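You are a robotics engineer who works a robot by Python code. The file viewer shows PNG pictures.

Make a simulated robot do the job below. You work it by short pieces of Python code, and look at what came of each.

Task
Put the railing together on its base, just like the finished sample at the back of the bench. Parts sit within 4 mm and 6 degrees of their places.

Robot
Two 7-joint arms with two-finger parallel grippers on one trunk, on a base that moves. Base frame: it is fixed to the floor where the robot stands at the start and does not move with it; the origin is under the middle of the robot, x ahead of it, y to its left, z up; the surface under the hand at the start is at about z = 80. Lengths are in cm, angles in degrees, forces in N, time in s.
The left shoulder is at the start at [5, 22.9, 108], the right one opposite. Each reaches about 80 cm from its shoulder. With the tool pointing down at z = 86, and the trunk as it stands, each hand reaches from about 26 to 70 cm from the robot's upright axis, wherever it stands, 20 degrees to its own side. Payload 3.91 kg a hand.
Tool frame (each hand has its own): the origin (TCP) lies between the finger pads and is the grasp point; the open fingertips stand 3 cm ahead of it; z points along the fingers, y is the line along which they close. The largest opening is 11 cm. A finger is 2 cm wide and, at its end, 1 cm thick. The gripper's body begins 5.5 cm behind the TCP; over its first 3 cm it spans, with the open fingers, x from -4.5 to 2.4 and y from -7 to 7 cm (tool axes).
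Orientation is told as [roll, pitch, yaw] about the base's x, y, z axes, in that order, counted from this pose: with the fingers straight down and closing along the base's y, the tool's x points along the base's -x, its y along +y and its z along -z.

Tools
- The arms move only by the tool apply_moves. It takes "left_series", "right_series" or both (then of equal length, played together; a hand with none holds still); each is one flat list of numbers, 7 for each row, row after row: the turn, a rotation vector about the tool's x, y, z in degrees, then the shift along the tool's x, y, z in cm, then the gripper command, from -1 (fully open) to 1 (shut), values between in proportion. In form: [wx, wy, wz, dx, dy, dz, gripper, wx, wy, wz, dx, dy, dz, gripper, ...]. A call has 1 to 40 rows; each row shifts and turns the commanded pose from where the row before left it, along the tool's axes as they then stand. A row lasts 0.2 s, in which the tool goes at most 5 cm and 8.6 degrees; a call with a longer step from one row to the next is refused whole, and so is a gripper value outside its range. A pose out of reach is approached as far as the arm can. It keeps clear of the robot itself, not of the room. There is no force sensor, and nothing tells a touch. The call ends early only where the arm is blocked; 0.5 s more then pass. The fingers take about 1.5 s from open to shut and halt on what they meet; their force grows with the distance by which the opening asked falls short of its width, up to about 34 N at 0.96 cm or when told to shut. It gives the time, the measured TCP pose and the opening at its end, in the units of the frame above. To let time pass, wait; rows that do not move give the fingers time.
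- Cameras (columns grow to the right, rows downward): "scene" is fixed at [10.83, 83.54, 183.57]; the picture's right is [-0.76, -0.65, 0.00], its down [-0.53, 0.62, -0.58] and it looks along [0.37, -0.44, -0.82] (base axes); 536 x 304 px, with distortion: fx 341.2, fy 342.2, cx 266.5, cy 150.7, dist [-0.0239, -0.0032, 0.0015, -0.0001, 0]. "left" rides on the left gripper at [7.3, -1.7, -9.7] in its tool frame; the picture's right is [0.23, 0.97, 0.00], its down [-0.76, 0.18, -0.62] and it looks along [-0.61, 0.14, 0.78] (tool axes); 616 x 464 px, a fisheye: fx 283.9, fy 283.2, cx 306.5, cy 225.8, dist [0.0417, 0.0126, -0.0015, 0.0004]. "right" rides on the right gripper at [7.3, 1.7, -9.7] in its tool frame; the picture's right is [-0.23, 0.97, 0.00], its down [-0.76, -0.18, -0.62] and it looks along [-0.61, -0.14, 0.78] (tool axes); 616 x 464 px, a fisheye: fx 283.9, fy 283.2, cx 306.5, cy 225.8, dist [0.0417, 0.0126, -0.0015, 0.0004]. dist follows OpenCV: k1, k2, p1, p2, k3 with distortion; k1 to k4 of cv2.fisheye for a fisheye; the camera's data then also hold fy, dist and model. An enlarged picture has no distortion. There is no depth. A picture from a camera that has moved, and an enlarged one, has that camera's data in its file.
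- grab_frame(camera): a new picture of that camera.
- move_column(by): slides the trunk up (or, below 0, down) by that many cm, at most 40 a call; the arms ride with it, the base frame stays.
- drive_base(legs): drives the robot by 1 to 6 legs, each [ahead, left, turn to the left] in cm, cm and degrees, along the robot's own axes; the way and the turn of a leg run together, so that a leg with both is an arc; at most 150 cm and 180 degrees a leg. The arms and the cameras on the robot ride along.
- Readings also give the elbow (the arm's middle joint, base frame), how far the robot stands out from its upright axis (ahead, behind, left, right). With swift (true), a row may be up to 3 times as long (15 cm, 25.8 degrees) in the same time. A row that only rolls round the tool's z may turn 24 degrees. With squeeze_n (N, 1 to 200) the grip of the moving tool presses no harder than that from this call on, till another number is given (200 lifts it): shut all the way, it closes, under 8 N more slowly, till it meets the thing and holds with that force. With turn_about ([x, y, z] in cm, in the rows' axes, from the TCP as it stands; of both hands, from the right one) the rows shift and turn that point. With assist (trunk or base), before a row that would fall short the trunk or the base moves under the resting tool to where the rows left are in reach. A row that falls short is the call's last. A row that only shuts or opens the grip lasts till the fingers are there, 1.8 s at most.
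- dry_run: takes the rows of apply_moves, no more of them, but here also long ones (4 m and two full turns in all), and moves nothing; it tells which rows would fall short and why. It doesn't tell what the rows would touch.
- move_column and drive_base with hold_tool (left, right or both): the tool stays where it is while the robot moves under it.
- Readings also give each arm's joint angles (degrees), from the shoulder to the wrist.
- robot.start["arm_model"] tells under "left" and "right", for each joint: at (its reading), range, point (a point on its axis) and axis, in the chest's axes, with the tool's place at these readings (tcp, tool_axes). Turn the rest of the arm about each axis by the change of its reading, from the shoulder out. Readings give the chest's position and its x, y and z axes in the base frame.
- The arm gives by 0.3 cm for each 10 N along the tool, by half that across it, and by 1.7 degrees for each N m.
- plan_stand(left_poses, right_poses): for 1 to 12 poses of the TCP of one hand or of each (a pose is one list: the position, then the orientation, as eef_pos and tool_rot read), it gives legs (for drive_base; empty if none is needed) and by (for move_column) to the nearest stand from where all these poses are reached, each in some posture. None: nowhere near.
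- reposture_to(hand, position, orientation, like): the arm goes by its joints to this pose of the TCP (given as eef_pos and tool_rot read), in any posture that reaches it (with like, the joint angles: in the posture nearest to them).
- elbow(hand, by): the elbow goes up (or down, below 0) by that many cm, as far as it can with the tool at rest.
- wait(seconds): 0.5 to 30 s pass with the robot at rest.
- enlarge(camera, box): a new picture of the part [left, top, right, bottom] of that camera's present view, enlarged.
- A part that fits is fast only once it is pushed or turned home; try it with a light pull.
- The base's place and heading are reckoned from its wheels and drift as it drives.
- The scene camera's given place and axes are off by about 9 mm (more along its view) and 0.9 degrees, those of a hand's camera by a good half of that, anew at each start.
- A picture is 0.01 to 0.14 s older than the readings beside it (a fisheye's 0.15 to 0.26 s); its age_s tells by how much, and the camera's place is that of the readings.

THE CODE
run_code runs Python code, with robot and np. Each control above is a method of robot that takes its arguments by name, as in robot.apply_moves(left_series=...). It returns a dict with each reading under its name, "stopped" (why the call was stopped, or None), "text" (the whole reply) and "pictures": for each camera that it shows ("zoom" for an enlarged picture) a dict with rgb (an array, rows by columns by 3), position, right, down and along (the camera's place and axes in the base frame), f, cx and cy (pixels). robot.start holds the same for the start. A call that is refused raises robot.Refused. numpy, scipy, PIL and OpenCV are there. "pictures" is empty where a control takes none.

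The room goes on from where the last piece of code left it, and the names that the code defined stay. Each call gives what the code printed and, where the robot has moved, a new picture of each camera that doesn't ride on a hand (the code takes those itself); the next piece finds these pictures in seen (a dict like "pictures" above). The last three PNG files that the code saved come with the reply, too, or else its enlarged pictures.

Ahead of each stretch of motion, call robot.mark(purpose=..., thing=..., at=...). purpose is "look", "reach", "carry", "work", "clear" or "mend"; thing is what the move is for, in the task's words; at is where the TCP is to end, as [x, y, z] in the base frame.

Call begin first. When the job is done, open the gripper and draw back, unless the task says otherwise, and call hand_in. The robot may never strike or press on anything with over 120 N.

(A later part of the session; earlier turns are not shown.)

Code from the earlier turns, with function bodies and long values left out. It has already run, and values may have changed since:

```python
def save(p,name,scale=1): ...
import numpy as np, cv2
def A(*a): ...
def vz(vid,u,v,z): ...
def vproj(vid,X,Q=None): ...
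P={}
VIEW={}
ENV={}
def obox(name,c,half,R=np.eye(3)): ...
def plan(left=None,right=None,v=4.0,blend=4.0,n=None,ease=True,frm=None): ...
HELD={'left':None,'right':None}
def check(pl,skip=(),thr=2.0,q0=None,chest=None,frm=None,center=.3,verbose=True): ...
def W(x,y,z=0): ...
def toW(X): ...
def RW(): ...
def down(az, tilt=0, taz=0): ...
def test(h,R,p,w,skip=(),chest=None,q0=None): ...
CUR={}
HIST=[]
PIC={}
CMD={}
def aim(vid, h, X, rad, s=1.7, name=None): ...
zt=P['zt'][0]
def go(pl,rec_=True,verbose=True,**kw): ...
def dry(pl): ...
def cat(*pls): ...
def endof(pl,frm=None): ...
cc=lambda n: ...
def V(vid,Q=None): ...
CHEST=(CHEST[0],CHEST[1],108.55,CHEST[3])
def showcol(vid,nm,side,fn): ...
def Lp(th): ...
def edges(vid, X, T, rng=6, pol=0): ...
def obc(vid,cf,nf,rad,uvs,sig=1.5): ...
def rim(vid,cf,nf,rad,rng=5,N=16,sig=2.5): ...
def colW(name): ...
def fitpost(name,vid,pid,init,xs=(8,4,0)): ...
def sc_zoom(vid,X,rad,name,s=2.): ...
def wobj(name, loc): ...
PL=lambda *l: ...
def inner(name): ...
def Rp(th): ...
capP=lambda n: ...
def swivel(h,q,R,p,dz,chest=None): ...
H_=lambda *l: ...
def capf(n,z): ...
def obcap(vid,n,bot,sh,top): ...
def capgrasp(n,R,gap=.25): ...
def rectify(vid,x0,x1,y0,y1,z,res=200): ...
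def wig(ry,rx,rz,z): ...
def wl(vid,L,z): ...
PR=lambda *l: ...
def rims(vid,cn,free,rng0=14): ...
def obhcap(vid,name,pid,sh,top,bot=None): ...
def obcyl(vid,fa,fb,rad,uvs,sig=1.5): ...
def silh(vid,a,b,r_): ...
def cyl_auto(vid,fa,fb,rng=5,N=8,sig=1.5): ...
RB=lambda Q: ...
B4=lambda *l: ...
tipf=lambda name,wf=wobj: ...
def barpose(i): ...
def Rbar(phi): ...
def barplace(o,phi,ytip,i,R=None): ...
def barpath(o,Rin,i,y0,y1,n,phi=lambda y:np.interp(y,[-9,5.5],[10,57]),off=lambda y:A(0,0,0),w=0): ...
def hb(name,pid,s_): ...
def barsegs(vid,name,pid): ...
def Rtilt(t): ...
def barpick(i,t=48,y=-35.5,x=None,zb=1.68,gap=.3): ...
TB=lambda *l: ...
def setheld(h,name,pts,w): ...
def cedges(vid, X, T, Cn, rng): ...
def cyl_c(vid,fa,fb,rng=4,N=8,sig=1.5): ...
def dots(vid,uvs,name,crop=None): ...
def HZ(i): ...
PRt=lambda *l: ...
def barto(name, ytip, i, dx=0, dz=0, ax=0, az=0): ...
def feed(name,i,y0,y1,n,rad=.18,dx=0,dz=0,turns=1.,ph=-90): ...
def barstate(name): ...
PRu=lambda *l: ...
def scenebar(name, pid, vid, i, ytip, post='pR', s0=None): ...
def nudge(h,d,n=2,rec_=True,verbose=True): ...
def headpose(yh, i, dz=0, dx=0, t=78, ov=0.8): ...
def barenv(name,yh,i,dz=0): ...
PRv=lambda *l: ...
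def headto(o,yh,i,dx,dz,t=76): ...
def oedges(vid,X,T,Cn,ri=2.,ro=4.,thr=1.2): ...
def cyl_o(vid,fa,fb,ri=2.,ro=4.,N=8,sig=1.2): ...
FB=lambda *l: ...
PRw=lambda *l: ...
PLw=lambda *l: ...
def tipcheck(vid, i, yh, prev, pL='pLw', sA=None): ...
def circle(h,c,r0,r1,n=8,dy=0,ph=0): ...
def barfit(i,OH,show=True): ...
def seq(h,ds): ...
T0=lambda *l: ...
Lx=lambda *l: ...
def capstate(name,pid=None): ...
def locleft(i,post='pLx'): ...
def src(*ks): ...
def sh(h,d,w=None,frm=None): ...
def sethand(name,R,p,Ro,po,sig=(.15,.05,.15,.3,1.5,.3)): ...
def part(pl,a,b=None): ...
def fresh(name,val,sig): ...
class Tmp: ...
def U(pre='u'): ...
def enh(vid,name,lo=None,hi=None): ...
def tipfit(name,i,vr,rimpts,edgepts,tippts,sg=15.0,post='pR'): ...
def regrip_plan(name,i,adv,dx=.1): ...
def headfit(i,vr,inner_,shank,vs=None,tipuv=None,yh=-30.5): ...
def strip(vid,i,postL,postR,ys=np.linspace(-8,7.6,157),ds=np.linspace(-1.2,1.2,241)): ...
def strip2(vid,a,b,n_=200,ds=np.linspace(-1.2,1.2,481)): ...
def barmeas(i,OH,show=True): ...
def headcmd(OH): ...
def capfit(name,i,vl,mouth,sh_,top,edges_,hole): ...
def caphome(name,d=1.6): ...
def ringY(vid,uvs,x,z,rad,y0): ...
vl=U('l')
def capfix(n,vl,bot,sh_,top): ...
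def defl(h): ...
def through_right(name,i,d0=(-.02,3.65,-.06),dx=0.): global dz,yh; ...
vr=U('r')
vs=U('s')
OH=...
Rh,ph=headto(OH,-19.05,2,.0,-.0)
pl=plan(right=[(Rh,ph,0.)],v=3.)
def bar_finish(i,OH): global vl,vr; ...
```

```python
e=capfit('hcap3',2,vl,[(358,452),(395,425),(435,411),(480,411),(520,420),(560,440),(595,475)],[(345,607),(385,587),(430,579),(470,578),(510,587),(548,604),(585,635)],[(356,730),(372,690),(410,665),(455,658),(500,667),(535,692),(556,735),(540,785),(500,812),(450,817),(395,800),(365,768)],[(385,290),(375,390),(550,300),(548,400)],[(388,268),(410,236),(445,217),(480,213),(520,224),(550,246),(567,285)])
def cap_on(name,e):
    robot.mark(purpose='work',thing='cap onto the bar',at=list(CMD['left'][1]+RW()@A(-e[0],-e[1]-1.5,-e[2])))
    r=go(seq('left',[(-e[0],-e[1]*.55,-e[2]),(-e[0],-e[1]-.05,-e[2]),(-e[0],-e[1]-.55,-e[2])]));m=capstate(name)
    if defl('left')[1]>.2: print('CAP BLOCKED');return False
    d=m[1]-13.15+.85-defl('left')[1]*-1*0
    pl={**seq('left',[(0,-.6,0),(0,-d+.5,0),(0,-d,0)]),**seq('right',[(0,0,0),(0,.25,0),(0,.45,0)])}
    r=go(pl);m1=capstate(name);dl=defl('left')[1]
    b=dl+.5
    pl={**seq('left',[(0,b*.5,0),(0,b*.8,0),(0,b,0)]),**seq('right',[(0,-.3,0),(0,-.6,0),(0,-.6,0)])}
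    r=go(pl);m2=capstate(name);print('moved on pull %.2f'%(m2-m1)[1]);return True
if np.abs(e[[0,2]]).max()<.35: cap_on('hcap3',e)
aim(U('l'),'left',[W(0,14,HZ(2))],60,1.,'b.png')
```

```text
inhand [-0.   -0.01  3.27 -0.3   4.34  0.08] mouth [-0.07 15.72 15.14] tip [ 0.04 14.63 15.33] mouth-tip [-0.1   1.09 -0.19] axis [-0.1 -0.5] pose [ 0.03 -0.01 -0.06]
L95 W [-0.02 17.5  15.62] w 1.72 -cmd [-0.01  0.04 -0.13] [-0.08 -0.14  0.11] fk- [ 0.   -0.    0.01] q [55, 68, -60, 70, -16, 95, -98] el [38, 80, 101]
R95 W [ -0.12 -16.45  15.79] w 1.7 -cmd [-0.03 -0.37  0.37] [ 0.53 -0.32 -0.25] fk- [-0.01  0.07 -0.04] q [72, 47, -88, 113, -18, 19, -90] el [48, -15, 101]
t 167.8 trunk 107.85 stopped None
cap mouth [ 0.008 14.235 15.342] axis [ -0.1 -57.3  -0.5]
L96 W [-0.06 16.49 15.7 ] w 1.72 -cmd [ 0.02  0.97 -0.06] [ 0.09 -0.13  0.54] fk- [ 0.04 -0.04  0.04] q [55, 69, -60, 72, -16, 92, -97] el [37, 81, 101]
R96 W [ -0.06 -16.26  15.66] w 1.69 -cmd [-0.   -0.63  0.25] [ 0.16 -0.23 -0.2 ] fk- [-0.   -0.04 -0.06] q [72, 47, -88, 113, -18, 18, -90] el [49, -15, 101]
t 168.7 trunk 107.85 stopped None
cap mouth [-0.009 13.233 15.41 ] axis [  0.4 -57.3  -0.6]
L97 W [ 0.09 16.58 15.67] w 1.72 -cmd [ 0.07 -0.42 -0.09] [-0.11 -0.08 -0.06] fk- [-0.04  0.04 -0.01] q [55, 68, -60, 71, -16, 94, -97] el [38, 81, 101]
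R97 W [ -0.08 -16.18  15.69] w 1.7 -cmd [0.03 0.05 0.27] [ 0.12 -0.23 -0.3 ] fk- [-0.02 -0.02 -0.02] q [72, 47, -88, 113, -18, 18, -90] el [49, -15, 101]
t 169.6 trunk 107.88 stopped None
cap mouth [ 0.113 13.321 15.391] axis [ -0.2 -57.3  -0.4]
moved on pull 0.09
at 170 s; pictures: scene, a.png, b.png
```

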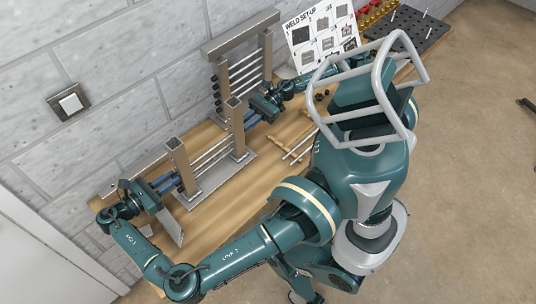

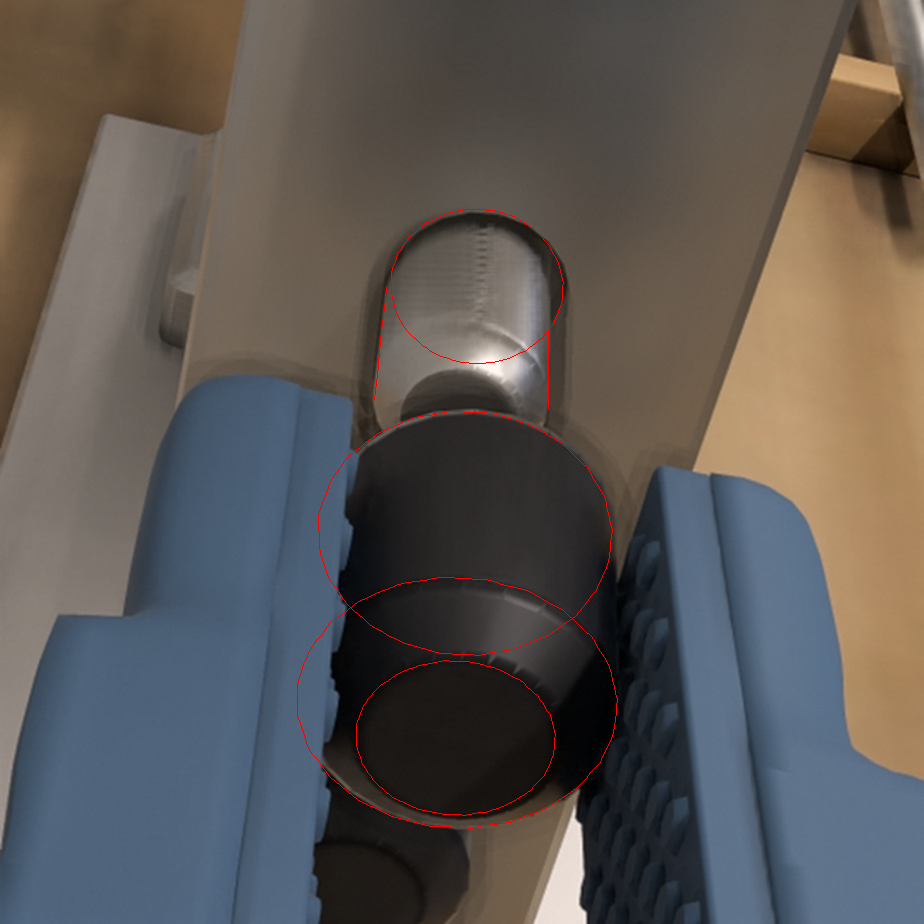

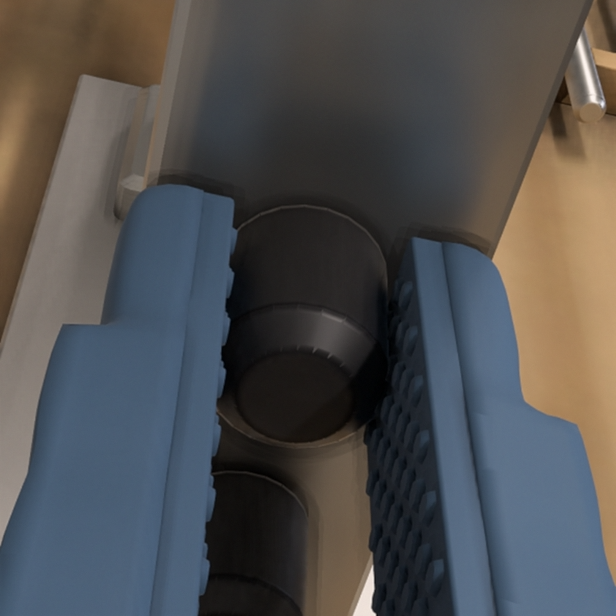

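```python
HELD['left']=None;HELD['right']=None
barenv('barC',-13.05,2);obox('capC',W(0,14.1,HZ(2)),(.95,1,.95),RW())
print({k:np.round(P[k],2) for k in P if 'sad' in k.lower() or k.startswith('end') or k.startswith('dend') or k=='rail' or k=='drail' or k=='pin'})
for k in ('sadL','sadLp','sadR','sadRp','endR','knob1','knob2','knob3','sign','plate','studs','mitre1','mitre2','mitre3','capR1','capR2','mitreL','sampbase','sample','rail','table'):
    c,hf,R=ENV[k];print(k,np.round(toW(c),1),np.round(hf,1),round(np.degrees(np.arctan2(R[1,0],R[0,0]))-P['base'][2]))
print('capR1')
for az,t in ((0,0),(0,20),(0,30),(20,25),(-20,25),(40,25)):
    Rc=RW()@down(az,t,az);pc=capgrasp('capR1',Rc);print(az,t,end=' ');test('right',Rc,pc,3.2,skip=('capR1',))
print('drop')
for D in((-11,5),(-11,12),(-12,-2)):
  for az,t in ((60,25),(80,25),(70,38),(90,38)):
    P['tmpD']=W(*D)[:2];Rc=RW()@down(az,t,az);pc=capgrasp('tmpD',Rc);print(D,az,t,end=' ');test('right',Rc,pc,3.2)
  for az,t in ((270,0),(270,-15),(300,10),(330,10)):
    Rc=RW()@down(az,t,az-180);pc=capgrasp('tmpD',Rc);print(D,az,t,end=' ');test('left',Rc,pc,3.2)
P.pop('tmpD')
```

```text
{'rail': array([85.26, 63.39, -4.23]), 'drail': array([15.98, 11.  ]), 'pt_sadpin': array([75.52, 76.48, 86.63]), 'pt_sad_fr': array([73.99, 74.27, 82.24]), 'pt_sad_fl': array([73.51, 78.18, 82.52]), 'pt_sad_br': array([77.72, 74.62, 82.46]), 'endR': array([45.54, -8.9 , -1.81]), 'endL': array([ 65.46,  77.25, -20.53]), 'dend': array([1.94, 2.53]), 'pin': array([1.67])}
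sadL [ 8.7 30.1  1.1] [2.  2.  1.1] 10
sadLp [ 8.7 30.1  4.4] [1.1 1.1 2.2] 4
sadR [ -1.8 -84.8   1.1] [2.  2.  1.1] 5
sadRp [ -1.8 -84.8   4.4] [1.1 1.1 2.2] 4
endR [-15.  -57.4   0.9] [2.  2.  0.9] 3
knob1 [ -2.5 -54.8   1.1] [1.9 1.9 1.1] 4
knob2 [ -2.2 -71.4   1.1] [1.9 1.9 1.1] 4
knob3 [ -2.4 -96.1   1.1] [1.9 1.9 1.1] 4
sign [ 11.1 -74.2  13.2] [ 0.3 21.3 15.1] -1
plate [  -4.8 -119.2    1.3] [14.  16.2  1.3] 0
studs [  -4.4 -119.2    5. ] [10. 11.  5.] 0
mitre1 [ -9.6 -67.8   2. ] [13.4  2.   2. ] -90
mitre2 [ -9.7 -91.5   2. ] [9. 2. 2.] -89
mitre3 [-16.4 -91.4   2. ] [9. 2. 2.] -90
capR1 [ -2.6 -59.8   1. ] [1. 1. 1.] 4
capR2 [   3.1 -100.2    1. ] [1. 1. 1.] 4
mitreL [ 0.6 22.7  2. ] [13.5  2.   2. ] -4
sampbase [ 17.1 -31.3   0.5] [ 4.9 16.   0.5] 0
sample [ 17.1 -31.3  18. ] [ 2.9 16.4 18. ] 0
rail [19.1 17.8  2. ] [ 2. 16.  2.] 0
table [  2.3 -45.   -2. ] [23. 85.  2.] 0
capR1
0 0 right marg 16 [119.0, 86.0, -131.0, 114.0, -93.0, 78.0, 33.0] [31.0, -24.0, 109.0] [(0.1, ('knob1', 'finger')), (0.2, ('table', 'finger')), (3.0, ('sign', 'cam')), (4.0, ('mitre1', 'finger'))]
0 20 right marg 0 [142.0, 110.0, -147.0, 128.0, -116.0, 77.0, 31.0] [23.0, -23.0, 99.0] [(-0.1, ('knob1', 'finger')), (0.2, ('table', 'finger')), (2.4, ('mitre1', 'finger')), (3.7, ('mitre1', 'body'))]
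0 30 right marg 11 [102.0, 107.0, -118.0, 133.0, 57.0, -56.0, -140.0] [20.0, -24.0, 106.0] [(0.1, ('knob1', 'finger')), (0.2, ('table', 'finger')), (1.6, ('mitre1', 'finger')), (2.9, ('mitre1', 'body'))]
20 25 right marg 18 [111.0, 107.0, -122.0, 126.0, -105.0, 59.0, 7.0] [20.0, -24.0, 104.0] [(0.1, ('knob1', 'finger')), (0.2, ('table', 'finger')), (1.0, ('mitre1', 'finger')), (3.3, ('mitre1', 'body'))]
-20 25 right marg 11 [91.0, 98.0, -108.0, 133.0, 55.0, -67.0, -111.0] [25.0, -25.0, 107.0] [(-0.2, ('knob1', 'finger')), (0.2, ('table', 'finger')), (1.0, ('mitre1', 'finger')), (3.3, ('mitre1', 'body'))]
40 25 right marg 25 [93.0, 104.0, -107.0, 119.0, -88.0, 55.0, -23.0] [22.0, -24.0, 107.0] [(0.2, ('knob1', 'finger')), (0.2, ('table', 'finger')), (0.7, ('mitre1', 'finger')), (3.3, ('mitre1', 'body'))]
drop
(-11, 5) 60 25 right marg 9 [80.0, -14.0, -96.0, 92.0, -120.0, 72.0, 55.0] [56.0, 16.0, 102.0] [(0.2, ('table', 'finger')), (3.2, ('base', 'finger')), (5.1, ('postR', 'fore')), (5.3, ('postL', 'cam'))]
(-11, 5) 80 25 right marg 12 [76.0, -11.0, -92.0, 91.0, -115.0, 69.0, 28.0] [56.0, 14.0, 101.0] [(0.2, ('table', 'finger')), (3.2, ('base', 'finger')), (3.7, ('postR', 'fore')), (4.2, ('barB', 'body'))]
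(-11, 5) 70 38 right marg 11 [99.0, -12.0, -114.0, 102.0, 53.0, -42.0, -108.0] [56.0, 15.0, 112.0] [(0.2, ('table', 'finger')), (3.3, ('base', 'finger')), (5.2, ('base', 'body')), (5.4, ('barA', 'body'))]
(-11, 5) 90 38 right marg 21 [63.0, -2.0, -84.0, 97.0, -123.0, 62.0, 11.0] [55.0, 10.0, 94.0] [(0.2, ('table', 'finger')), (2.8, ('base', 'finger')), (3.6, ('postR', 'fore')), (3.7, ('postR', 'wrist2'))]
(-11, 5) 270 0 left marg 11 [71.0, 65.0, -82.0, 133.0, -102.0, 89.0, -27.0] [41.0, 80.0, 103.0] [(0.2, ('table', 'finger')), (2.9, ('postL', 'body')), (3.0, ('base', 'finger')), (3.8, ('barB', 'body'))]
(-11, 5) 270 -15 left marg 14 [61.0, 75.0, -72.0, 130.0, -92.0, 76.0, -41.0] [36.0, 82.0, 104.0] [(0.2, ('table', 'finger')), (2.4, ('postL', 'body')), (2.9, ('base', 'finger')), (3.7, ('postL', 'wrist2'))]
(-11, 5) 300 10 left marg 15 [80.0, 57.0, -92.0, 129.0, -99.0, 96.0, 8.0] [45.0, 77.0, 105.0] [(0.3, ('table', 'finger')), (1.6, ('barB', 'cam')), (2.3, ('barC', 'cam')), (2.4, ('barC', 'body'))]
(-11, 5) 330 10 left marg 18 [77.0, 58.0, -87.0, 126.0, -95.0, 96.0, 33.0] [44.0, 78.0, 104.0] [(-1.3, ('barB', 'cam')), (0.3, ('barC', 'cam')), (0.3, ('table', 'finger')), (1.7, ('postL', 'body'))]
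(-11, 12) 60 25 right no ik
(-11, 12) 80 25 right no ik
(-11, 12) 70 38 right marg 2 [90.0, -21.0, -108.0, 85.0, 59.0, -46.0, -122.0] [55.0, 20.0, 107.0] [(0.2, ('table', 'finger')), (3.3, ('base', 'finger')), (4.5, ('postL', 'body')), (4.8, ('postR', 'fore'))]
(-11, 12) 90 38 right marg 2 [41.0, -21.0, -63.0, 81.0, -143.0, 77.0, -9.0] [46.0, 20.0, 87.0] [(-2.2, ('bar0', 'elbow')), (-1.3, ('bar1', 'elbow')), (-1.2, ('bar0', 'upper')), (-0.7, ('strip2', 'elbow'))]
(-11, 12) 270 0 left marg 14 [64.0, 77.0, -74.0, 130.0, -100.0, 86.0, -43.0] [35.0, 82.0, 105.0] [(0.2, ('table', 'finger')), (2.4, ('postL', 'body')), (3.0, ('base', 'finger')), (3.5, ('capA', 'body'))]
(-11, 12) 270 -15 left marg 19 [56.0, 84.0, -67.0, 125.0, -86.0, 74.0, -57.0] [31.0, 83.0, 106.0] [(0.2, ('table', 'finger')), (2.4, ('postL', 'body')), (2.9, ('base', 'finger')), (3.4, ('capB', 'body'))]
(-11, 12) 300 10 left marg 16 [72.0, 70.0, -83.0, 128.0, -102.0, 96.0, -7.0] [39.0, 81.0, 104.0] [(0.3, ('table', 'finger')), (0.9, ('postL', 'body')), (1.6, ('barB', 'cam')), (1.8, ('postL', 'wrist2'))]
(-11, 12) 330 10 left marg 18 [70.0, 70.0, -79.0, 124.0, -97.0, 97.0, 19.0] [38.0, 81.0, 104.0] [(-1.8, ('postL', 'cam')), (-1.3, ('barB', 'cam')), (0.3, ('barC', 'cam')), (0.3, ('table', 'finger'))]
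(-12, -2) 60 25 right marg 12 [109.0, -11.0, -116.0, 109.0, 71.0, -46.0, -104.0] [56.0, 14.0, 117.0] [(0.2, ('table', 'finger')), (4.2, ('base', 'finger')), (5.6, ('postR', 'body')), (6.5, ('barA', 'body'))]
(-12, -2) 80 25 right marg 25 [73.0, 2.0, -90.0, 107.0, -119.0, 73.0, 31.0] [57.0, 8.0, 99.0] [(0.2, ('table', 'finger')), (4.1, ('base', 'finger')), (4.5, ('postR', 'body')), (5.2, ('barB', 'body'))]
(-12, -2) 70 38 right marg 20 [103.0, -3.0, -118.0, 117.0, 43.0, -42.0, -98.0] [57.0, 10.0, 114.0] [(0.2, ('table', 'finger')), (4.3, ('base', 'finger')), (5.2, ('postR', 'body')), (5.7, ('base', 'body'))]
(-12, -2) 90 38 right marg 32 [54.0, 9.0, -77.0, 112.0, -127.0, 70.0, 9.0] [52.0, 4.0, 90.0] [(0.2, ('table', 'finger')), (1.4, ('bar1', 'elbow')), (1.4, ('strip1', 'elbow')), (2.0, ('head1', 'elbow'))]
(-12, -2) 270 0 left marg 10 [78.0, 52.0, -90.0, 134.0, -102.0, 88.0, -12.0] [47.0, 75.0, 103.0] [(0.2, ('table', 'finger')), (3.9, ('base', 'finger')), (4.8, ('barB', 'body')), (4.8, ('barC', 'body'))]
(-12, -2) 270 -15 left marg 9 [66.0, 63.0, -78.0, 135.0, -98.0, 77.0, -25.0] [41.0, 79.0, 102.0] [(0.2, ('table', 'finger')), (3.9, ('base', 'finger')), (4.8, ('barA', 'body')), (4.8, ('barB', 'body'))]
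(-12, -2) 300 10 left marg 15 [85.0, 43.0, -97.0, 129.0, -96.0, 93.0, 22.0] [50.0, 72.0, 106.0] [(0.3, ('table', 'finger')), (1.2, ('postR', 'cam')), (2.6, ('barB', 'cam')), (3.1, ('barC', 'cam'))]
(-12, -2) 330 10 left marg 17 [81.0, 46.0, -93.0, 127.0, -93.0, 93.0, 47.0] [49.0, 73.0, 104.0] [(-0.4, ('barB', 'cam')), (0.3, ('table', 'finger')), (0.8, ('barC', 'cam')), (1.4, ('postR', 'cam'))]
at 170 s; pictures: none, as the robot has not moved
```

```python
print(CHEST)
for az,t in ((90,25),(80,25),(70,25),(70,15),(90,15)):
    Rc=RW()@down(az,t,az);pc=capgrasp('capR1',Rc);print(az,t,end=' ');test('right',Rc,pc,3.2,skip=('capR1',))
print('capR2')
for dzc in (0,-8):
  ch=(CHEST[0],CHEST[1],CHEST[2]+dzc,CHEST[3])
  for az,t in ((-50,30),(-50,40),(-60,35),(-40,35),(-70,35),(-30,35)):
    Rc=RW()@down(az,t,az);pc=capgrasp('capR2',Rc);print(dzc,az,t,end=' ');test('right',Rc,pc,3.,skip=('capR2',),chest=ch)
print('drop')
P['tmpD']=W(-11,2)[:2]
for az,t in ((80,25),(70,25),(60,35),(70,35),(80,35)):
    Rc=RW()@down(az,t,az);pc=capgrasp('tmpD',Rc);print(az,t,end=' ');test('right',Rc,pc,3.2)
P.pop('tmpD')
```

```text
(21.78, 29.33, np.float64(107.8849533255794), 0.3)
90 25 right marg 42 [82.0, 92.0, -96.0, 102.0, -67.0, 72.0, -82.0] [28.0, -25.0, 108.0] [(0.2, ('table', 'finger')), (1.3, ('mitre1', 'finger')), (1.8, ('knob1', 'finger')), (3.2, ('sign', 'body'))]
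80 25 right marg 39 [83.0, 95.0, -97.0, 105.0, -69.0, 67.0, -73.0] [26.0, -25.0, 108.0] [(0.2, ('table', 'finger')), (0.9, ('mitre1', 'finger')), (1.5, ('knob1', 'finger')), (3.3, ('mitre1', 'body'))]
70 25 right marg 35 [85.0, 97.0, -99.0, 109.0, -71.0, 63.0, -62.0] [25.0, -25.0, 108.0] [(0.2, ('table', 'finger')), (0.7, ('mitre1', 'finger')), (1.0, ('knob1', 'finger')), (3.3, ('mitre1', 'body'))]
70 15 right marg 32 [90.0, 94.0, -101.0, 112.0, -83.0, 69.0, -51.0] [27.0, -25.0, 108.0] [(0.2, ('table', 'finger')), (1.0, ('knob1', 'finger')), (1.1, ('mitre1', 'finger')), (3.5, ('sign', 'finger'))]
90 15 right marg 37 [87.0, 91.0, -98.0, 107.0, -79.0, 74.0, -72.0] [29.0, -25.0, 108.0] [(0.2, ('table', 'finger')), (1.5, ('mitre1', 'finger')), (1.8, ('knob1', 'finger')), (3.5, ('sign', 'body'))]
capR2
0 -50 30 right marg 45 [82.0, 39.0, 101.0, 47.0, 108.0, 56.0, -38.0] [50.0, -14.0, 104.0] [(0.2, ('table', 'finger')), (0.9, ('plate', 'finger')), (0.9, ('sign', 'finger')), (1.4, ('knob3', 'finger'))]
0 -50 40 right marg 57 [24.0, 90.0, -46.0, 60.0, -103.0, 35.0, 38.0] [29.0, -25.0, 107.0] [(0.2, ('table', 'finger')), (0.7, ('sign', 'finger')), (0.9, ('knob3', 'finger')), (1.0, ('plate', 'finger'))]
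0 -60 35 right marg 45 [16.0, 80.0, -18.0, 55.0, -119.0, 54.0, 41.0] [31.0, -24.0, 103.0] [(0.3, ('table', 'finger')), (0.6, ('sign', 'finger')), (0.9, ('knob3', 'finger')), (1.0, ('sign', 'body'))]
0 -40 35 right marg 50 [51.0, 88.0, -71.0, 52.0, -84.0, 39.0, 9.0] [30.0, -24.0, 107.0] [(0.3, ('table', 'finger')), (0.8, ('plate', 'finger')), (1.0, ('sign', 'finger')), (1.6, ('knob3', 'finger'))]
0 -70 35 right marg 39 [87.0, 82.0, -108.0, 53.0, -108.0, 51.0, 58.0] [33.0, -24.0, 107.0] [(0.0, ('sign', 'body')), (0.3, ('table', 'finger')), (0.4, ('sign', 'finger')), (0.6, ('knob3', 'finger'))]
0 -30 35 right marg 45 [4.0, 83.0, -11.0, 47.0, -83.0, 45.0, -11.0] [29.0, -24.0, 104.0] [(0.3, ('table', 'finger')), (0.7, ('plate', 'finger')), (1.4, ('sign', 'finger')), (1.8, ('knob3', 'finger'))]
-8 -50 30 right marg 32 [-34.0, 115.0, -20.0, 50.0, -39.0, 39.0, 10.0] [36.0, -22.0, 109.0] [(0.2, ('table', 'finger')), (0.9, ('plate', 'finger')), (0.9, ('sign', 'finger')), (1.4, ('knob3', 'finger'))]
-8 -50 40 right marg 49 [94.0, 32.0, 98.0, 64.0, 113.0, 54.0, -52.0] [52.0, -11.0, 102.0] [(0.2, ('table', 'finger')), (0.7, ('sign', 'finger')), (0.9, ('knob3', 'finger')), (1.0, ('plate', 'finger'))]
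-8 -60 35 right marg 44 [17.0, 84.0, -8.0, 58.0, -120.0, 65.0, 37.0] [30.0, -24.0, 97.0] [(0.3, ('table', 'finger')), (0.6, ('sign', 'finger')), (0.9, ('knob3', 'finger')), (1.0, ('sign', 'body'))]
-8 -40 35 right marg 38 [-18.0, 109.0, -25.0, 55.0, -47.0, 34.0, 0.0] [32.0, -23.0, 108.0] [(0.3, ('table', 'finger')), (0.8, ('plate', 'finger')), (1.0, ('sign', 'finger')), (1.6, ('knob3', 'finger'))]
-8 -70 35 right marg 49 [91.0, 85.0, -93.0, 56.0, -115.0, 64.0, 52.0] [32.0, -24.0, 100.0] [(0.0, ('sign', 'body')), (0.3, ('table', 'finger')), (0.4, ('sign', 'finger')), (0.6, ('knob3', 'finger'))]
-8 -30 35 right marg 49 [18.0, 93.0, -27.0, 51.0, -77.0, 50.0, -8.0] [28.0, -25.0, 101.0] [(0.3, ('table', 'finger')), (0.7, ('plate', 'finger')), (1.4, ('sign', 'finger')), (1.8, ('knob3', 'finger'))]
drop
80 25 right marg 18 [75.0, -5.0, -91.0, 98.0, -117.0, 70.0, 29.0] [57.0, 11.0, 100.0] [(0.2, ('table', 'finger')), (3.2, ('base', 'finger')), (4.2, ('barB', 'body')), (4.2, ('postR', 'fore'))]
70 25 right marg 16 [77.0, -7.0, -93.0, 99.0, -120.0, 71.0, 43.0] [57.0, 12.0, 101.0] [(0.2, ('table', 'finger')), (3.2, ('base', 'finger')), (4.8, ('barA', 'body')), (4.8, ('barB', 'body'))]
60 35 right marg 13 [96.0, -10.0, -111.0, 106.0, 52.0, -54.0, -101.0] [57.0, 14.0, 111.0] [(0.3, ('table', 'finger')), (3.3, ('base', 'finger')), (6.2, ('barA', 'body')), (6.2, ('base', 'body'))]
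70 35 right marg 12 [106.0, -11.0, -118.0, 106.0, 57.0, -38.0, -105.0] [56.0, 14.0, 115.0] [(0.3, ('table', 'finger')), (3.2, ('base', 'finger')), (5.3, ('barA', 'body')), (5.4, ('barB', 'body'))]
80 35 right marg 24 [67.0, 1.0, -88.0, 105.0, -128.0, 66.0, 29.0] [55.0, 8.0, 96.0] [(0.3, ('table', 'finger')), (3.2, ('base', 'finger')), (4.2, ('postR', 'body')), (4.5, ('barA', 'body'))]
at 170 s; pictures: none, as the robot has not moved
```

```python
sc_zoom(U('s'),[W(8.7,30.1,0),W(8.7,30.1,6.5),W(-.9,29.7,1)],12,'a.png')
sc_zoom(U('s'),[W(17.1,-20.3,29),W(17.1,-20.3,34),W(17.1,-15,34)],12,'b.png')
print([k for k in VIEW if VIEW[k]['cam']=='left' and np.all(np.abs(vproj(k,W(8.7,30.1,3)[None])[0]/VIEW[k]['s']/np.array(VIEW[k]['pic']['rgb'].shape[1::-1])-.5)<.45) and (W(8.7,30.1,3)-V(k)['position'])@V(k)['along']>0])
```

```text
['l0', 'fL', 'L1', 'L2', 'L3', 'L4', 'L5', 'L6', 'L7', 'L8', 'L9', 'L10', 'L20', 'L21', 'L22', 'L23', 'L24', 'L25', 'L26', 'L27', 'L28', 'L29', 'L30', 'L31', 'L32', 'L33', 'L34', 'L35', 'L36', 'L37', 'L38', 'L39', 'L40', 'L41', 'L42', 'L43', 'L44', 'L45', 'L46', 'L47', 'L48', 'L49', 'L50', 'L51', 'L52', 'L53', 'L54', 'L55']
at 170 s; pictures: a.png, b.png
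```

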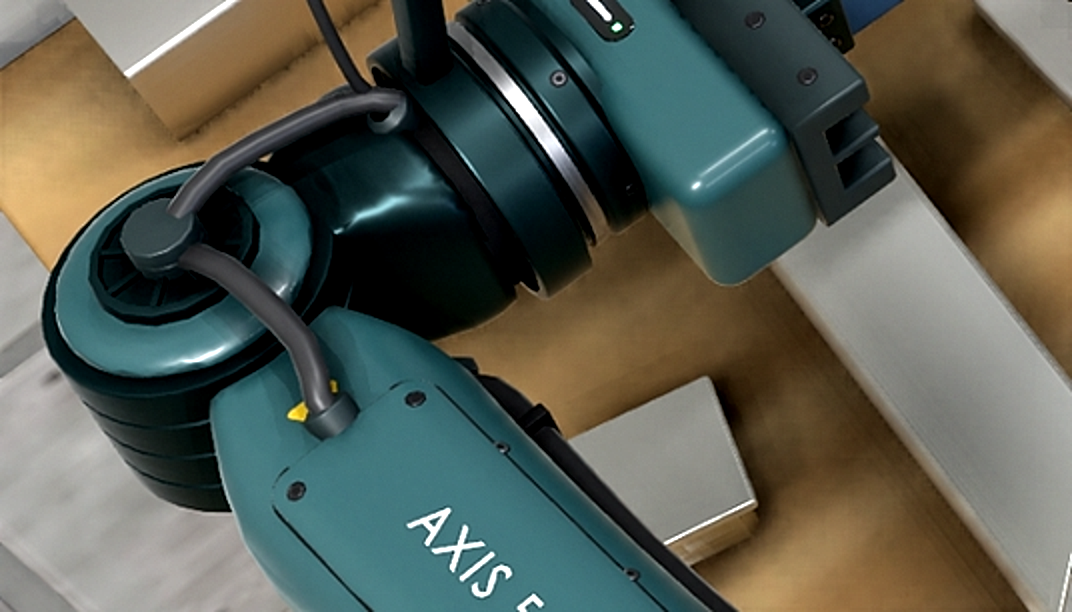

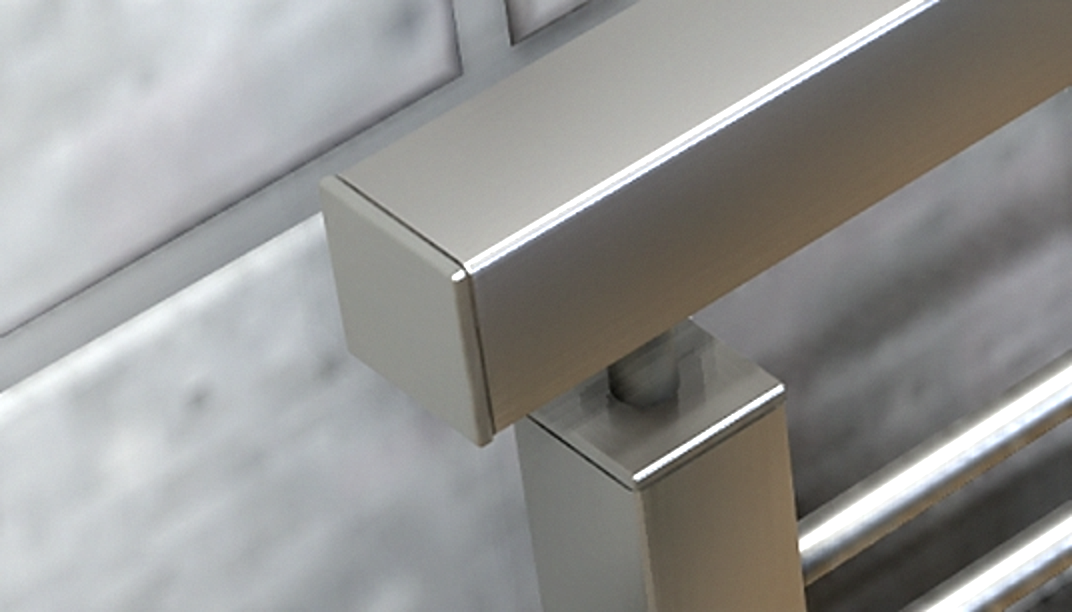

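```python
def sadpose(az,t,taz,c):  # c: point on the pin between the pads, 1 cm short of the fingertips
    R=RW()@down(az,t,taz);return R,c-R[:,2]*2
for dzc in (0,10,20):
  ch=(CHEST[0],CHEST[1],CHEST[2]+dzc,CHEST[3]);print('trunk',dzc)
  for az,t in ((0,0),(-45,0),(0,30),(-30,30),(-45,30),(0,45),(-45,45)):
    R_,p_=sadpose(az,t,az,W(0,11,35.5));print(' L',az,t,end=' ');test('left',R_,p_,1.2,chest=ch)
    R_,p_=sadpose(az,t,az,W(8.8,30,5.8));print('    pick',end=' ');test('left',R_,p_,3,chest=ch,skip=('sadL','sadLp'))
  for az,t in ((45,0),(45,30),(60,30),(45,45),(90,30)):
    R_,p_=sadpose(az,t,az,W(0,-11,35.5));print(' R',az,t,end=' ');test('right',R_,p_,1.2,chest=ch)
```

```text
.0, -58.0, -128.0] [47.0, -3.0, 129.0] [(4.8, ('postR', 'finger')), (10.6, ('postR', 'body')), (12.7, ('sample', 'finger')), (13.8, ('sample', 'body'))]
 R 90 30 right marg 37 [133.0, 17.0, -101.0, 83.0, -39.0, 70.0, -22.0] [49.0, -1.0, 128.0] [(4.8, ('postR', 'finger')), (9.0, ('sample', 'body')), (11.6, ('sample', 'finger')), (12.1, ('postR', 'body'))]
trunk 10
 L 0 0 left marg 7 [118.0, 55.0, -93.0, 97.0, -71.0, 108.0, 40.0] [44.0, 76.0, 127.0] [(5.2, ('postL', 'finger')), (13.7, ('postL', 'body')), (15.4, ('wall', 'cam')), (17.2, ('postL', 'wrist'))]
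    pick left marg 37 [76.0, 52.0, -87.0, 56.0, -93.0, 78.0, -2.0] [46.0, 76.0, 113.0] [(3.4, ('mitreL', 'finger')), (4.8, ('table', 'finger')), (6.6, ('wall', 'cam')), (7.3, ('endL', 'finger'))]
 L -45 0 left marg 9 [120.0, 55.0, -96.0, 97.0, -70.0, 106.0, -6.0] [44.0, 76.0, 127.0] [(5.2, ('postL', 'finger')), (13.7, ('postL', 'body')), (16.4, ('wall', 'cam')), (17.2, ('postL', 'wrist'))]
    pick left marg 37 [76.0, 52.0, -87.0, 56.0, -93.0, 78.0, -47.0] [46.0, 76.0, 113.0] [(3.4, ('mitreL', 'finger')), (4.8, ('table', 'finger')), (5.9, ('rail', 'finger')), (6.4, ('endL', 'finger'))]
 L 0 30 left marg 17 [92.0, 68.0, -58.0, 122.0, -95.0, 98.0, 47.0] [40.0, 80.0, 119.0] [(4.8, ('postL', 'finger')), (12.1, ('postL', 'body')), (15.9, ('postL', 'wrist')), (17.8, ('capC', 'finger'))]
    pick left marg 60 [61.0, 72.0, -78.0, 84.0, -103.0, 44.0, 11.0] [37.0, 81.0, 113.0] [(3.3, ('mitreL', 'finger')), (4.5, ('table', 'finger')), (7.1, ('mitreL', 'body')), (7.1, ('rail', 'finger'))]
 L -30 30 left marg 26 [90.0, 73.0, -58.0, 115.0, -81.0, 89.0, 10.0] [37.0, 81.0, 119.0] [(4.8, ('postL', 'finger')), (11.9, ('postL', 'body')), (15.7, ('postL', 'wrist')), (17.8, ('capC', 'finger'))]
    pick left marg 64 [61.0, 69.0, -75.0, 70.0, -75.0, 51.0, -44.0] [38.0, 80.0, 112.0] [(3.3, ('mitreL', 'finger')), (4.5, ('table', 'finger')), (6.1, ('rail', 'finger')), (7.1, ('endL', 'finger'))]
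 L -45 30 left marg 27 [92.0, 73.0, -62.0, 110.0, -74.0, 88.0, -8.0] [37.0, 81.0, 119.0] [(4.8, ('postL', 'finger')), (11.8, ('postL', 'body')), (15.7, ('postL', 'wrist')), (17.8, ('capC', 'finger'))]
    pick left marg 54 [62.0, 64.0, -74.0, 60.0, -68.0, 61.0, -65.0] [40.0, 79.0, 111.0] [(3.4, ('mitreL', 'finger')), (4.5, ('table', 'finger')), (5.8, ('rail', 'finger')), (6.6, ('endL', 'finger'))]
 L 0 45 left marg 11 [0.0, 120.0, 17.0, 133.0, -93.0, 50.0, 56.0] [28.0, 79.0, 134.0] [(4.8, ('postL', 'finger')), (11.0, ('postL', 'body')), (14.8, ('postL', 'wrist')), (17.3, ('postR', 'body'))]
    pick left marg 48 [56.0, 77.0, -82.0, 90.0, -116.0, 22.0, 24.0] [34.0, 82.0, 113.0] [(3.2, ('mitreL', 'finger')), (4.4, ('table', 'finger')), (5.3, ('mitreL', 'body')), (7.1, ('endL', 'finger'))]
 L -45 45 left marg 29 [75.0, 82.0, -50.0, 115.0, -69.0, 71.0, -15.0] [32.0, 83.0, 118.0] [(4.8, ('postL', 'finger')), (10.6, ('postL', 'body')), (14.5, ('postL', 'wrist')), (17.8, ('capC', 'finger'))]
    pick left marg 54 [54.0, 66.0, -68.0, 56.0, -48.0, 57.0, -82.0] [39.0, 80.0, 110.0] [(3.5, ('mitreL', 'finger')), (4.4, ('table', 'finger')), (5.8, ('rail', 'finger')), (6.3, ('endL', 'finger'))]
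 R 45 0 right marg 21 [134.0, -2.0, -114.0, 74.0, -40.0, 83.0, 23.0] [50.0, 10.0, 139.0] [(5.2, ('postR', 'finger')), (10.6, ('sample', 'body')), (12.1, ('sample', 'finger')), (13.7, ('postR', 'body'))]
 R 45 30 right marg 39 [129.0, 16.0, -101.0, 105.0, 103.0, -61.0, -130.0] [51.0, -0.0, 136.0] [(4.8, ('postR', 'finger')), (11.8, ('postR', 'body')), (12.7, ('sample', 'finger')), (12.9, ('sample', 'body'))]
 R 60 30 right marg 40 [111.0, 20.0, -84.0, 104.0, -83.0, 72.0, 33.0] [55.0, -2.0, 129.0] [(4.8, ('postR', 'finger')), (11.8, ('sample', 'body')), (11.9, ('postR', 'body')), (12.6, ('sample', 'finger'))]
 R 45 45 right marg 26 [132.0, 21.0, -106.0, 118.0, -97.0, 49.0, 68.0] [49.0, -3.0, 137.0] [(4.8, ('postR', 'finger')), (10.6, ('postR', 'body')), (12.7, ('sample', 'finger')), (13.8, ('sample', 'body'))]
 R 90 30 right marg 38 [128.0, 19.0, -109.0, 95.0, -44.0, 55.0, -21.0] [51.0, -2.0, 136.0] [(4.8, ('postR', 'finger')), (9.0, ('sample', 'body')), (11.6, ('sample', 'finger')), (12.1, ('postR', 'body'))]
trunk 20
 L 0 0 left marg 14 [99.0, 59.0, -85.0, 105.0, -82.0, 101.0, 42.0] [44.0, 78.0, 131.0] [(5.2, ('postL', 'finger')), (13.7, ('postL', 'body')), (15.4, ('wall', 'cam')), (17.2, ('postL', 'wrist'))]
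    pick left marg 38 [66.0, 44.0, -88.0, 40.0, -90.0, 68.0, -8.0] [48.0, 72.0, 118.0] [(3.4, ('mitreL', 'finger')), (4.8, ('table', 'finger')), (6.6, ('wall', 'cam')), (7.3, ('endL', 'finger'))]
 L -45 0 left marg 16 [102.0, 59.0, -89.0, 105.0, -81.0, 99.0, -3.0] [44.0, 78.0, 131.0] [(5.2, ('postL', 'finger')), (13.7, ('postL', 'body')), (16.4, ('wall', 'cam')), (17.2, ('postL', 'wrist'))]
    pick left marg 38 [66.0, 44.0, -86.0, 40.0, -91.0, 68.0, -53.0] [48.0, 72.0, 118.0] [(3.4, ('mitreL', 'finger')), (4.8, ('table', 'finger')), (5.9, ('rail', 'finger')), (6.4, ('endL', 'finger'))]
 L 0 30 left marg 15 [67.0, 72.0, -51.0, 129.0, -108.0, 88.0, 48.0] [37.0, 81.0, 125.0] [(4.8, ('postL', 'finger')), (12.1, ('postL', 'body')), (15.9, ('postL', 'wrist')), (17.8, ('capC', 'finger'))]
    pick left marg 56 [59.0, 64.0, -91.0, 72.0, -100.0, 29.0, 9.0] [40.0, 79.0, 120.0] [(3.3, ('mitreL', 'finger')), (4.5, ('table', 'finger')), (7.1, ('mitreL', 'body')), (7.1, ('rail', 'finger'))]
 L -30 30 left marg 22 [71.0, 78.0, -57.0, 122.0, -90.0, 74.0, 9.0] [34.0, 82.0, 126.0] [(4.8, ('postL', 'finger')), (11.9, ('postL', 'body')), (15.7, ('postL', 'wrist')), (17.8, ('capC', 'finger'))]
    pick left marg 54 [53.0, 59.0, -78.0, 56.0, -66.0, 42.0, -56.0] [41.0, 78.0, 118.0] [(3.3, ('mitreL', 'finger')), (4.5, ('table', 'finger')), (6.1, ('rail', 'finger')), (7.1, ('endL', 'finger'))]
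 L -45 30 left marg 27 [74.0, 78.0, -61.0, 117.0, -81.0, 74.0, -12.0] [35.0, 82.0, 127.0] [(4.8, ('postL', 'finger')), (11.8, ('postL', 'body')), (15.7, ('postL', 'wrist')), (17.8, ('capC', 'finger'))]
    pick left marg 41 [54.0, 54.0, -74.0, 43.0, -61.0, 55.0, -79.0] [43.0, 76.0, 117.0] [(3.4, ('mitreL', 'finger')), (4.5, ('table', 'finger')), (5.8, ('rail', 'finger')), (6.6, ('endL', 'finger'))]
 L 0 45 left marg 0 [-11.0, 147.0, -4.0, 139.0, 32.0, -21.0, -63.0] [34.0, 69.0, 153.0] [(4.8, ('postL', 'finger')), (11.0, ('postL', 'body')), (14.8, ('postL', 'wrist')), (17.3, ('postR', 'body'))]
    pick left marg 46 [17.0, 58.0, -35.0, 76.0, -118.0, 25.0, 2.0] [33.0, 78.0, 112.0] [(3.2, ('mitreL', 'finger')), (4.4, ('table', 'finger')), (5.3, ('mitreL', 'body')), (7.1, ('endL', 'finger'))]
 L -45 45 left marg 24 [61.0, 88.0, -55.0, 120.0, -72.0, 53.0, -22.0] [29.0, 83.0, 128.0] [(4.8, ('postL', 'finger')), (10.6, ('postL', 'body')), (14.5, ('postL', 'wrist')), (17.8, ('capC', 'finger'))]
    pick left marg 32 [48.0, 52.0, -67.0, 34.0, -43.0, 59.0, -99.0] [42.0, 76.0, 115.0] [(3.5, ('mitreL', 'finger')), (4.4, ('table', 'finger')), (5.8, ('rail', 'finger')), (6.3, ('endL', 'finger'))]
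 R 45 0 right marg 19 [128.0, -4.0, -121.0, 83.0, -45.0, 69.0, 27.0] [52.0, 10.0, 146.0] [(5.2, ('postR', 'finger')), (10.6, ('sample', 'body')), (12.1, ('sample', 'finger')), (13.7, ('postR', 'body'))]
 R 45 30 right marg 32 [127.0, 12.0, -115.0, 112.0, -88.0, 46.0, 61.0] [52.0, 2.0, 146.0] [(4.8, ('postR', 'finger')), (11.8, ('postR', 'body')), (12.7, ('sample', 'finger')), (12.9, ('sample', 'body'))]
 R 60 30 right marg 33 [109.0, 20.0, -98.0, 111.0, -93.0, 58.0, 39.0] [55.0, -2.0, 137.0] [(4.8, ('postR', 'finger')), (11.8, ('sample', 'body')), (11.9, ('postR', 'body')), (12.6, ('sample', 'finger'))]
 R 45 45 right marg 21 [125.0, 16.0, -117.0, 123.0, 59.0, -44.0, -93.0] [52.0, -0.0, 144.0] [(4.8, ('postR', 'finger')), (10.6, ('postR', 'body')), (12.7, ('sample', 'finger')), (13.8, ('sample', 'body'))]
 R 90 30 right marg 27 [125.0, 16.0, -120.0, 102.0, -47.0, 39.0, -22.0] [52.0, -0.0, 144.0] [(4.8, ('postR', 'finger')), (9.0, ('sample', 'body')), (11.6, ('sample', 'finger')), (12.1, ('postR', 'body'))]
at 170 s; pictures: none, as the robot has not moved
```

```python
DROP=A(-11,2)
RcR=Rtilt(25);pcR=capgrasp('capR1',RcR,gap=.4)
RcL=RW()@down(270,0,90)
rel={'left':[sh('left',(0,-.4,0),3.1)]*3,'right':[sh('right',(0,-.1,.2),2.9)]*3}
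f=endof(rel)
pl=plan(left=[sh('left',(0,4,.5),frm=f),(RW()@down(270,-45,90),W(-9,24,16),3.1),(RW()@down(270,-15,90),W(-13,20,13),3.1)],
        right=[sh('right',(0,-4,.2),frm=f),(Rtilt(45),W(-3,-45,14),3.),(RcR,pcR+A(0,0,5.5),3.)],frm=f)
pl=cat(rel,pl);print(len(pl['left']));check(pl,thr=3);dry(pl)
```

```text
17
rows 17 ikerr {'left': 0.0, 'right': 0.0} self 26.8 ('finger', 'finger', 0)
  near: ['r postR-finger 0.3@0', 'r barCh-finger 0.5@0', 'l postL-finger 0.5@0', 'l capC-finger 0.6@0', 'r barC-finger 0.8@0', 'l barC-finger 0.9@0', 'r barBh-finger 2.1@0', 'l capB-finger 2.2@0', 'r barB-finger 2.5@0', 'l barB-finger 2.7@0']
  left q end [62.0, 96.0, -57.0, 120.0, -71.0, 88.0, -70.0] margin [106.0, 51.0, 86.0, 24.0, 93.0, 15.0, 75.0] elbow [26.0, 83.0, 110.0]
  right q end [86.0, 93.0, -89.0, 103.0, -66.0, 81.0, -78.0] margin [79.0, 54.0, 51.0, 24.0, 98.0, 34.0, 83.0] elbow [27.0, -25.0, 108.0]
dry: every row is in reach
at 170 s; pictures: scene
```

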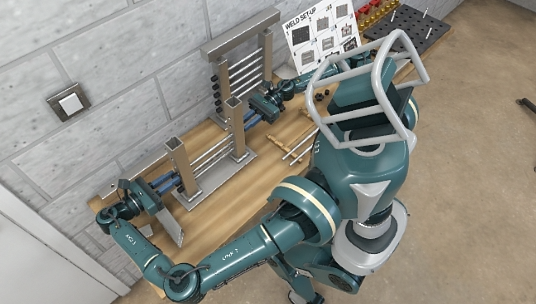

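```python
pl=cat(rel,plan(left=[sh('left',(0,4,.5),frm=f),(RW()@down(270,-45,90),W(-9,24,16),3.1),(RW()@down(270,-15,90),W(-13,22,13),3.1)],
        right=[sh('right',(0,-4,.2),frm=f),(Rtilt(45),W(-3,-45,14),3.),(RcR,pcR+A(0,0,5.5),3.)],frm=f))
robot.mark(purpose='clear',thing='third bar and its cap',at=list(pl['right'][5][1]))
go(part(pl,0,3),rec_=False)
robot.mark(purpose='reach',thing='fourth cap',at=list(pcR))
r=go(part(pl,3))
vr=U('r');aim(vr,'right',[capP('capR1'),capP('capR1')+A(0,0,2)],45,1.5,'a.png')
save(PIC['right'],'b.png',1.5)
vsad=U('s');sc_zoom(vsad,[W(8.7,30.1,0),W(8.7,30.1,6.5),W(-.9,29.7,1)],12,'c.png')
```

```text
L98 W [-12.95  21.99  12.88] w 3.14 -cmd [ 0.05 -0.02 -0.12] [-0.08 -0.16  0.13] fk- [-0.06  0.02  0.01] q [62, 98, -57, 116, -70, 88, -74] el [25, 83, 110]
R98 W [ -2.86 -61.12   9.22] w 2.89 -cmd [-0.26 -0.31  0.2 ] [ 0.1  -0.17  0.16] fk- [ 0.02  0.02 -0.02] q [92, 94, -94, 103, -66, 82, -79] el [27, -24, 108]
t 173.6 trunk 107.83 stopped None
at 174 s; pictures: scene, a.png, b.png, c.png
```

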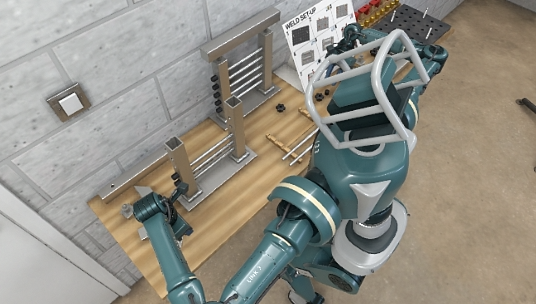

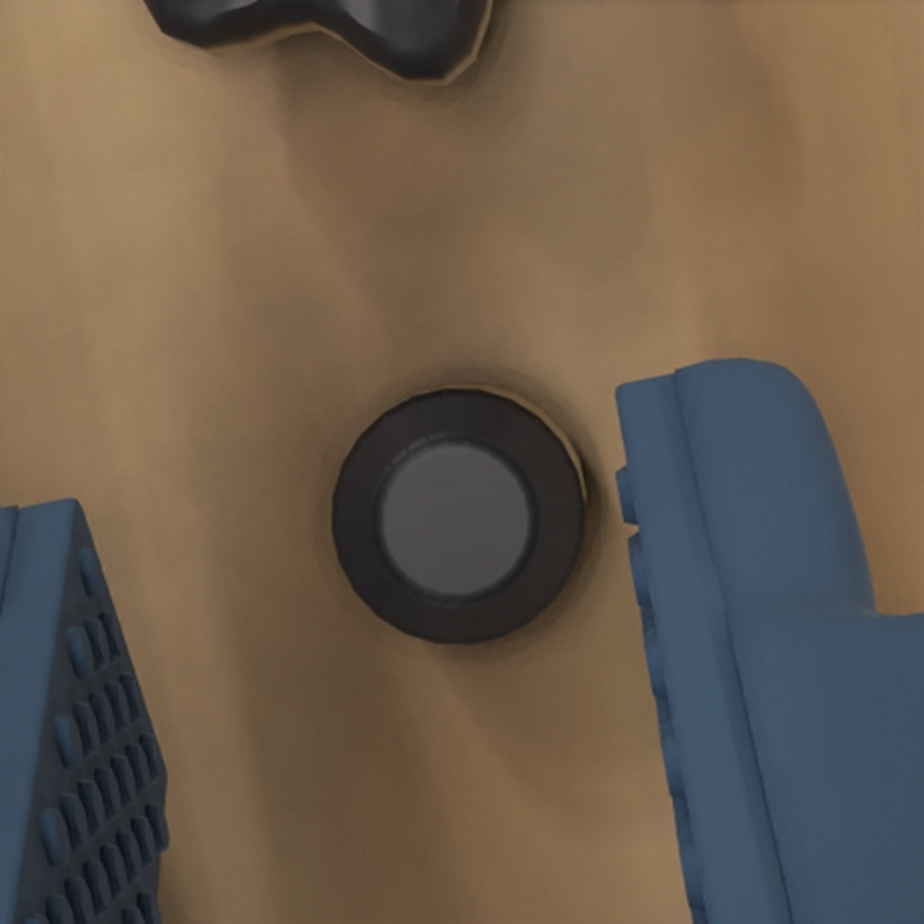

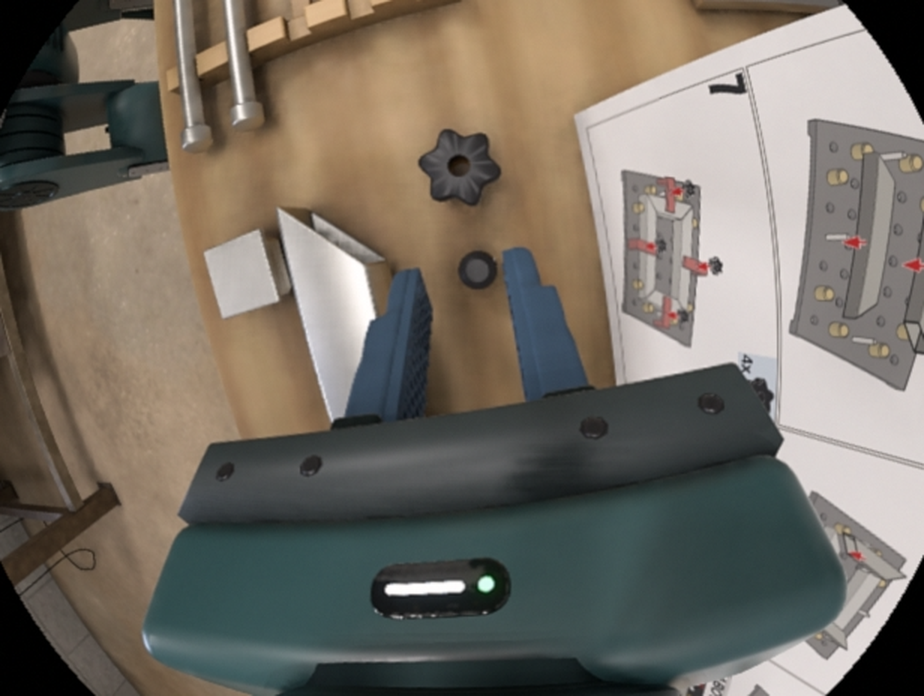

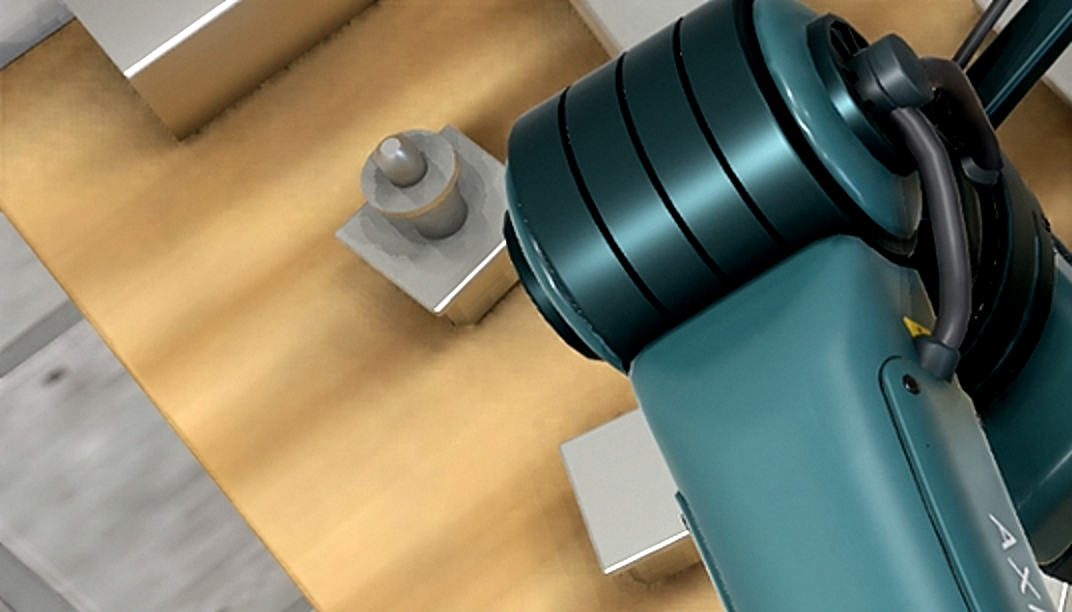

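```python
capfix('capR1',vr,None,[(332,520),(350,452),(400,405),(460,391),(520,405),(567,450),(585,515),(568,580),(520,628),(460,645),(395,628),(348,580)],[(379,520),(402,465),(455,442),(510,464),(533,518),(510,574),(455,598),(402,574)])
pid=CUR['right'];s_=1/1.5
for nm_,(u,v),z in (('sign a',(578,115),0),('sign b',(620,380),0),('knob1',(460,165),2.2),('mitre',(383,262),4),('end1',(205,252),2.3),('end2',(260,230),2.3),('end3',(280,298),2.3),('end4',(220,318),2.3)):
    print(nm_,np.round(toW(vz(pid,u*s_,v*s_,zt+z)),2))
vend=U('r');aim(vend,'right',[W(-15,-57.4,2.3)],40,1.5,'a.png')
print([ (h['pid'],np.round(h['pr']-h['cmd'][1],2).tolist()) for h in HIST[-24:] if h['h']=='right'])
```

```text
capR1 moved [-0.03 -0.25] [ -2.63 -59.87   0.  ]
sign a [  4.03 -52.8    0.  ]
sign b [  4.01 -67.39   0.  ]
knob1 [ -2.44 -54.73   2.2 ]
mitre [ -6.55 -58.5    4.  ]
end1 [-17.15 -55.49   2.3 ]
end2 [-13.26 -55.31   2.3 ]
end3 [-13.02 -59.06   2.3 ]
end4 [-17.24 -59.32   2.3 ]
[('R87', [0.07, 0.05, -0.01]), ('R88', [0.09, 0.03, 0.02]), ('R89', [0.09, 0.04, 0.01]), ('R90', [0.0, -0.03, 0.21]), ('R91', [0.14, -0.16, 0.39]), ('R92', [0.15, -0.14, 0.34]), ('R93', [0.08, 0.09, 0.37]), ('R94', [-0.03, -0.37, 0.36]), ('R95', [-0.03, -0.36, 0.36]), ('R96', [0.06, -0.57, 0.28]), ('R97', [0.05, 0.08, 0.29]), ('R98', [-0.24, -0.31, 0.17])]
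at 174 s; pictures: a.png
```

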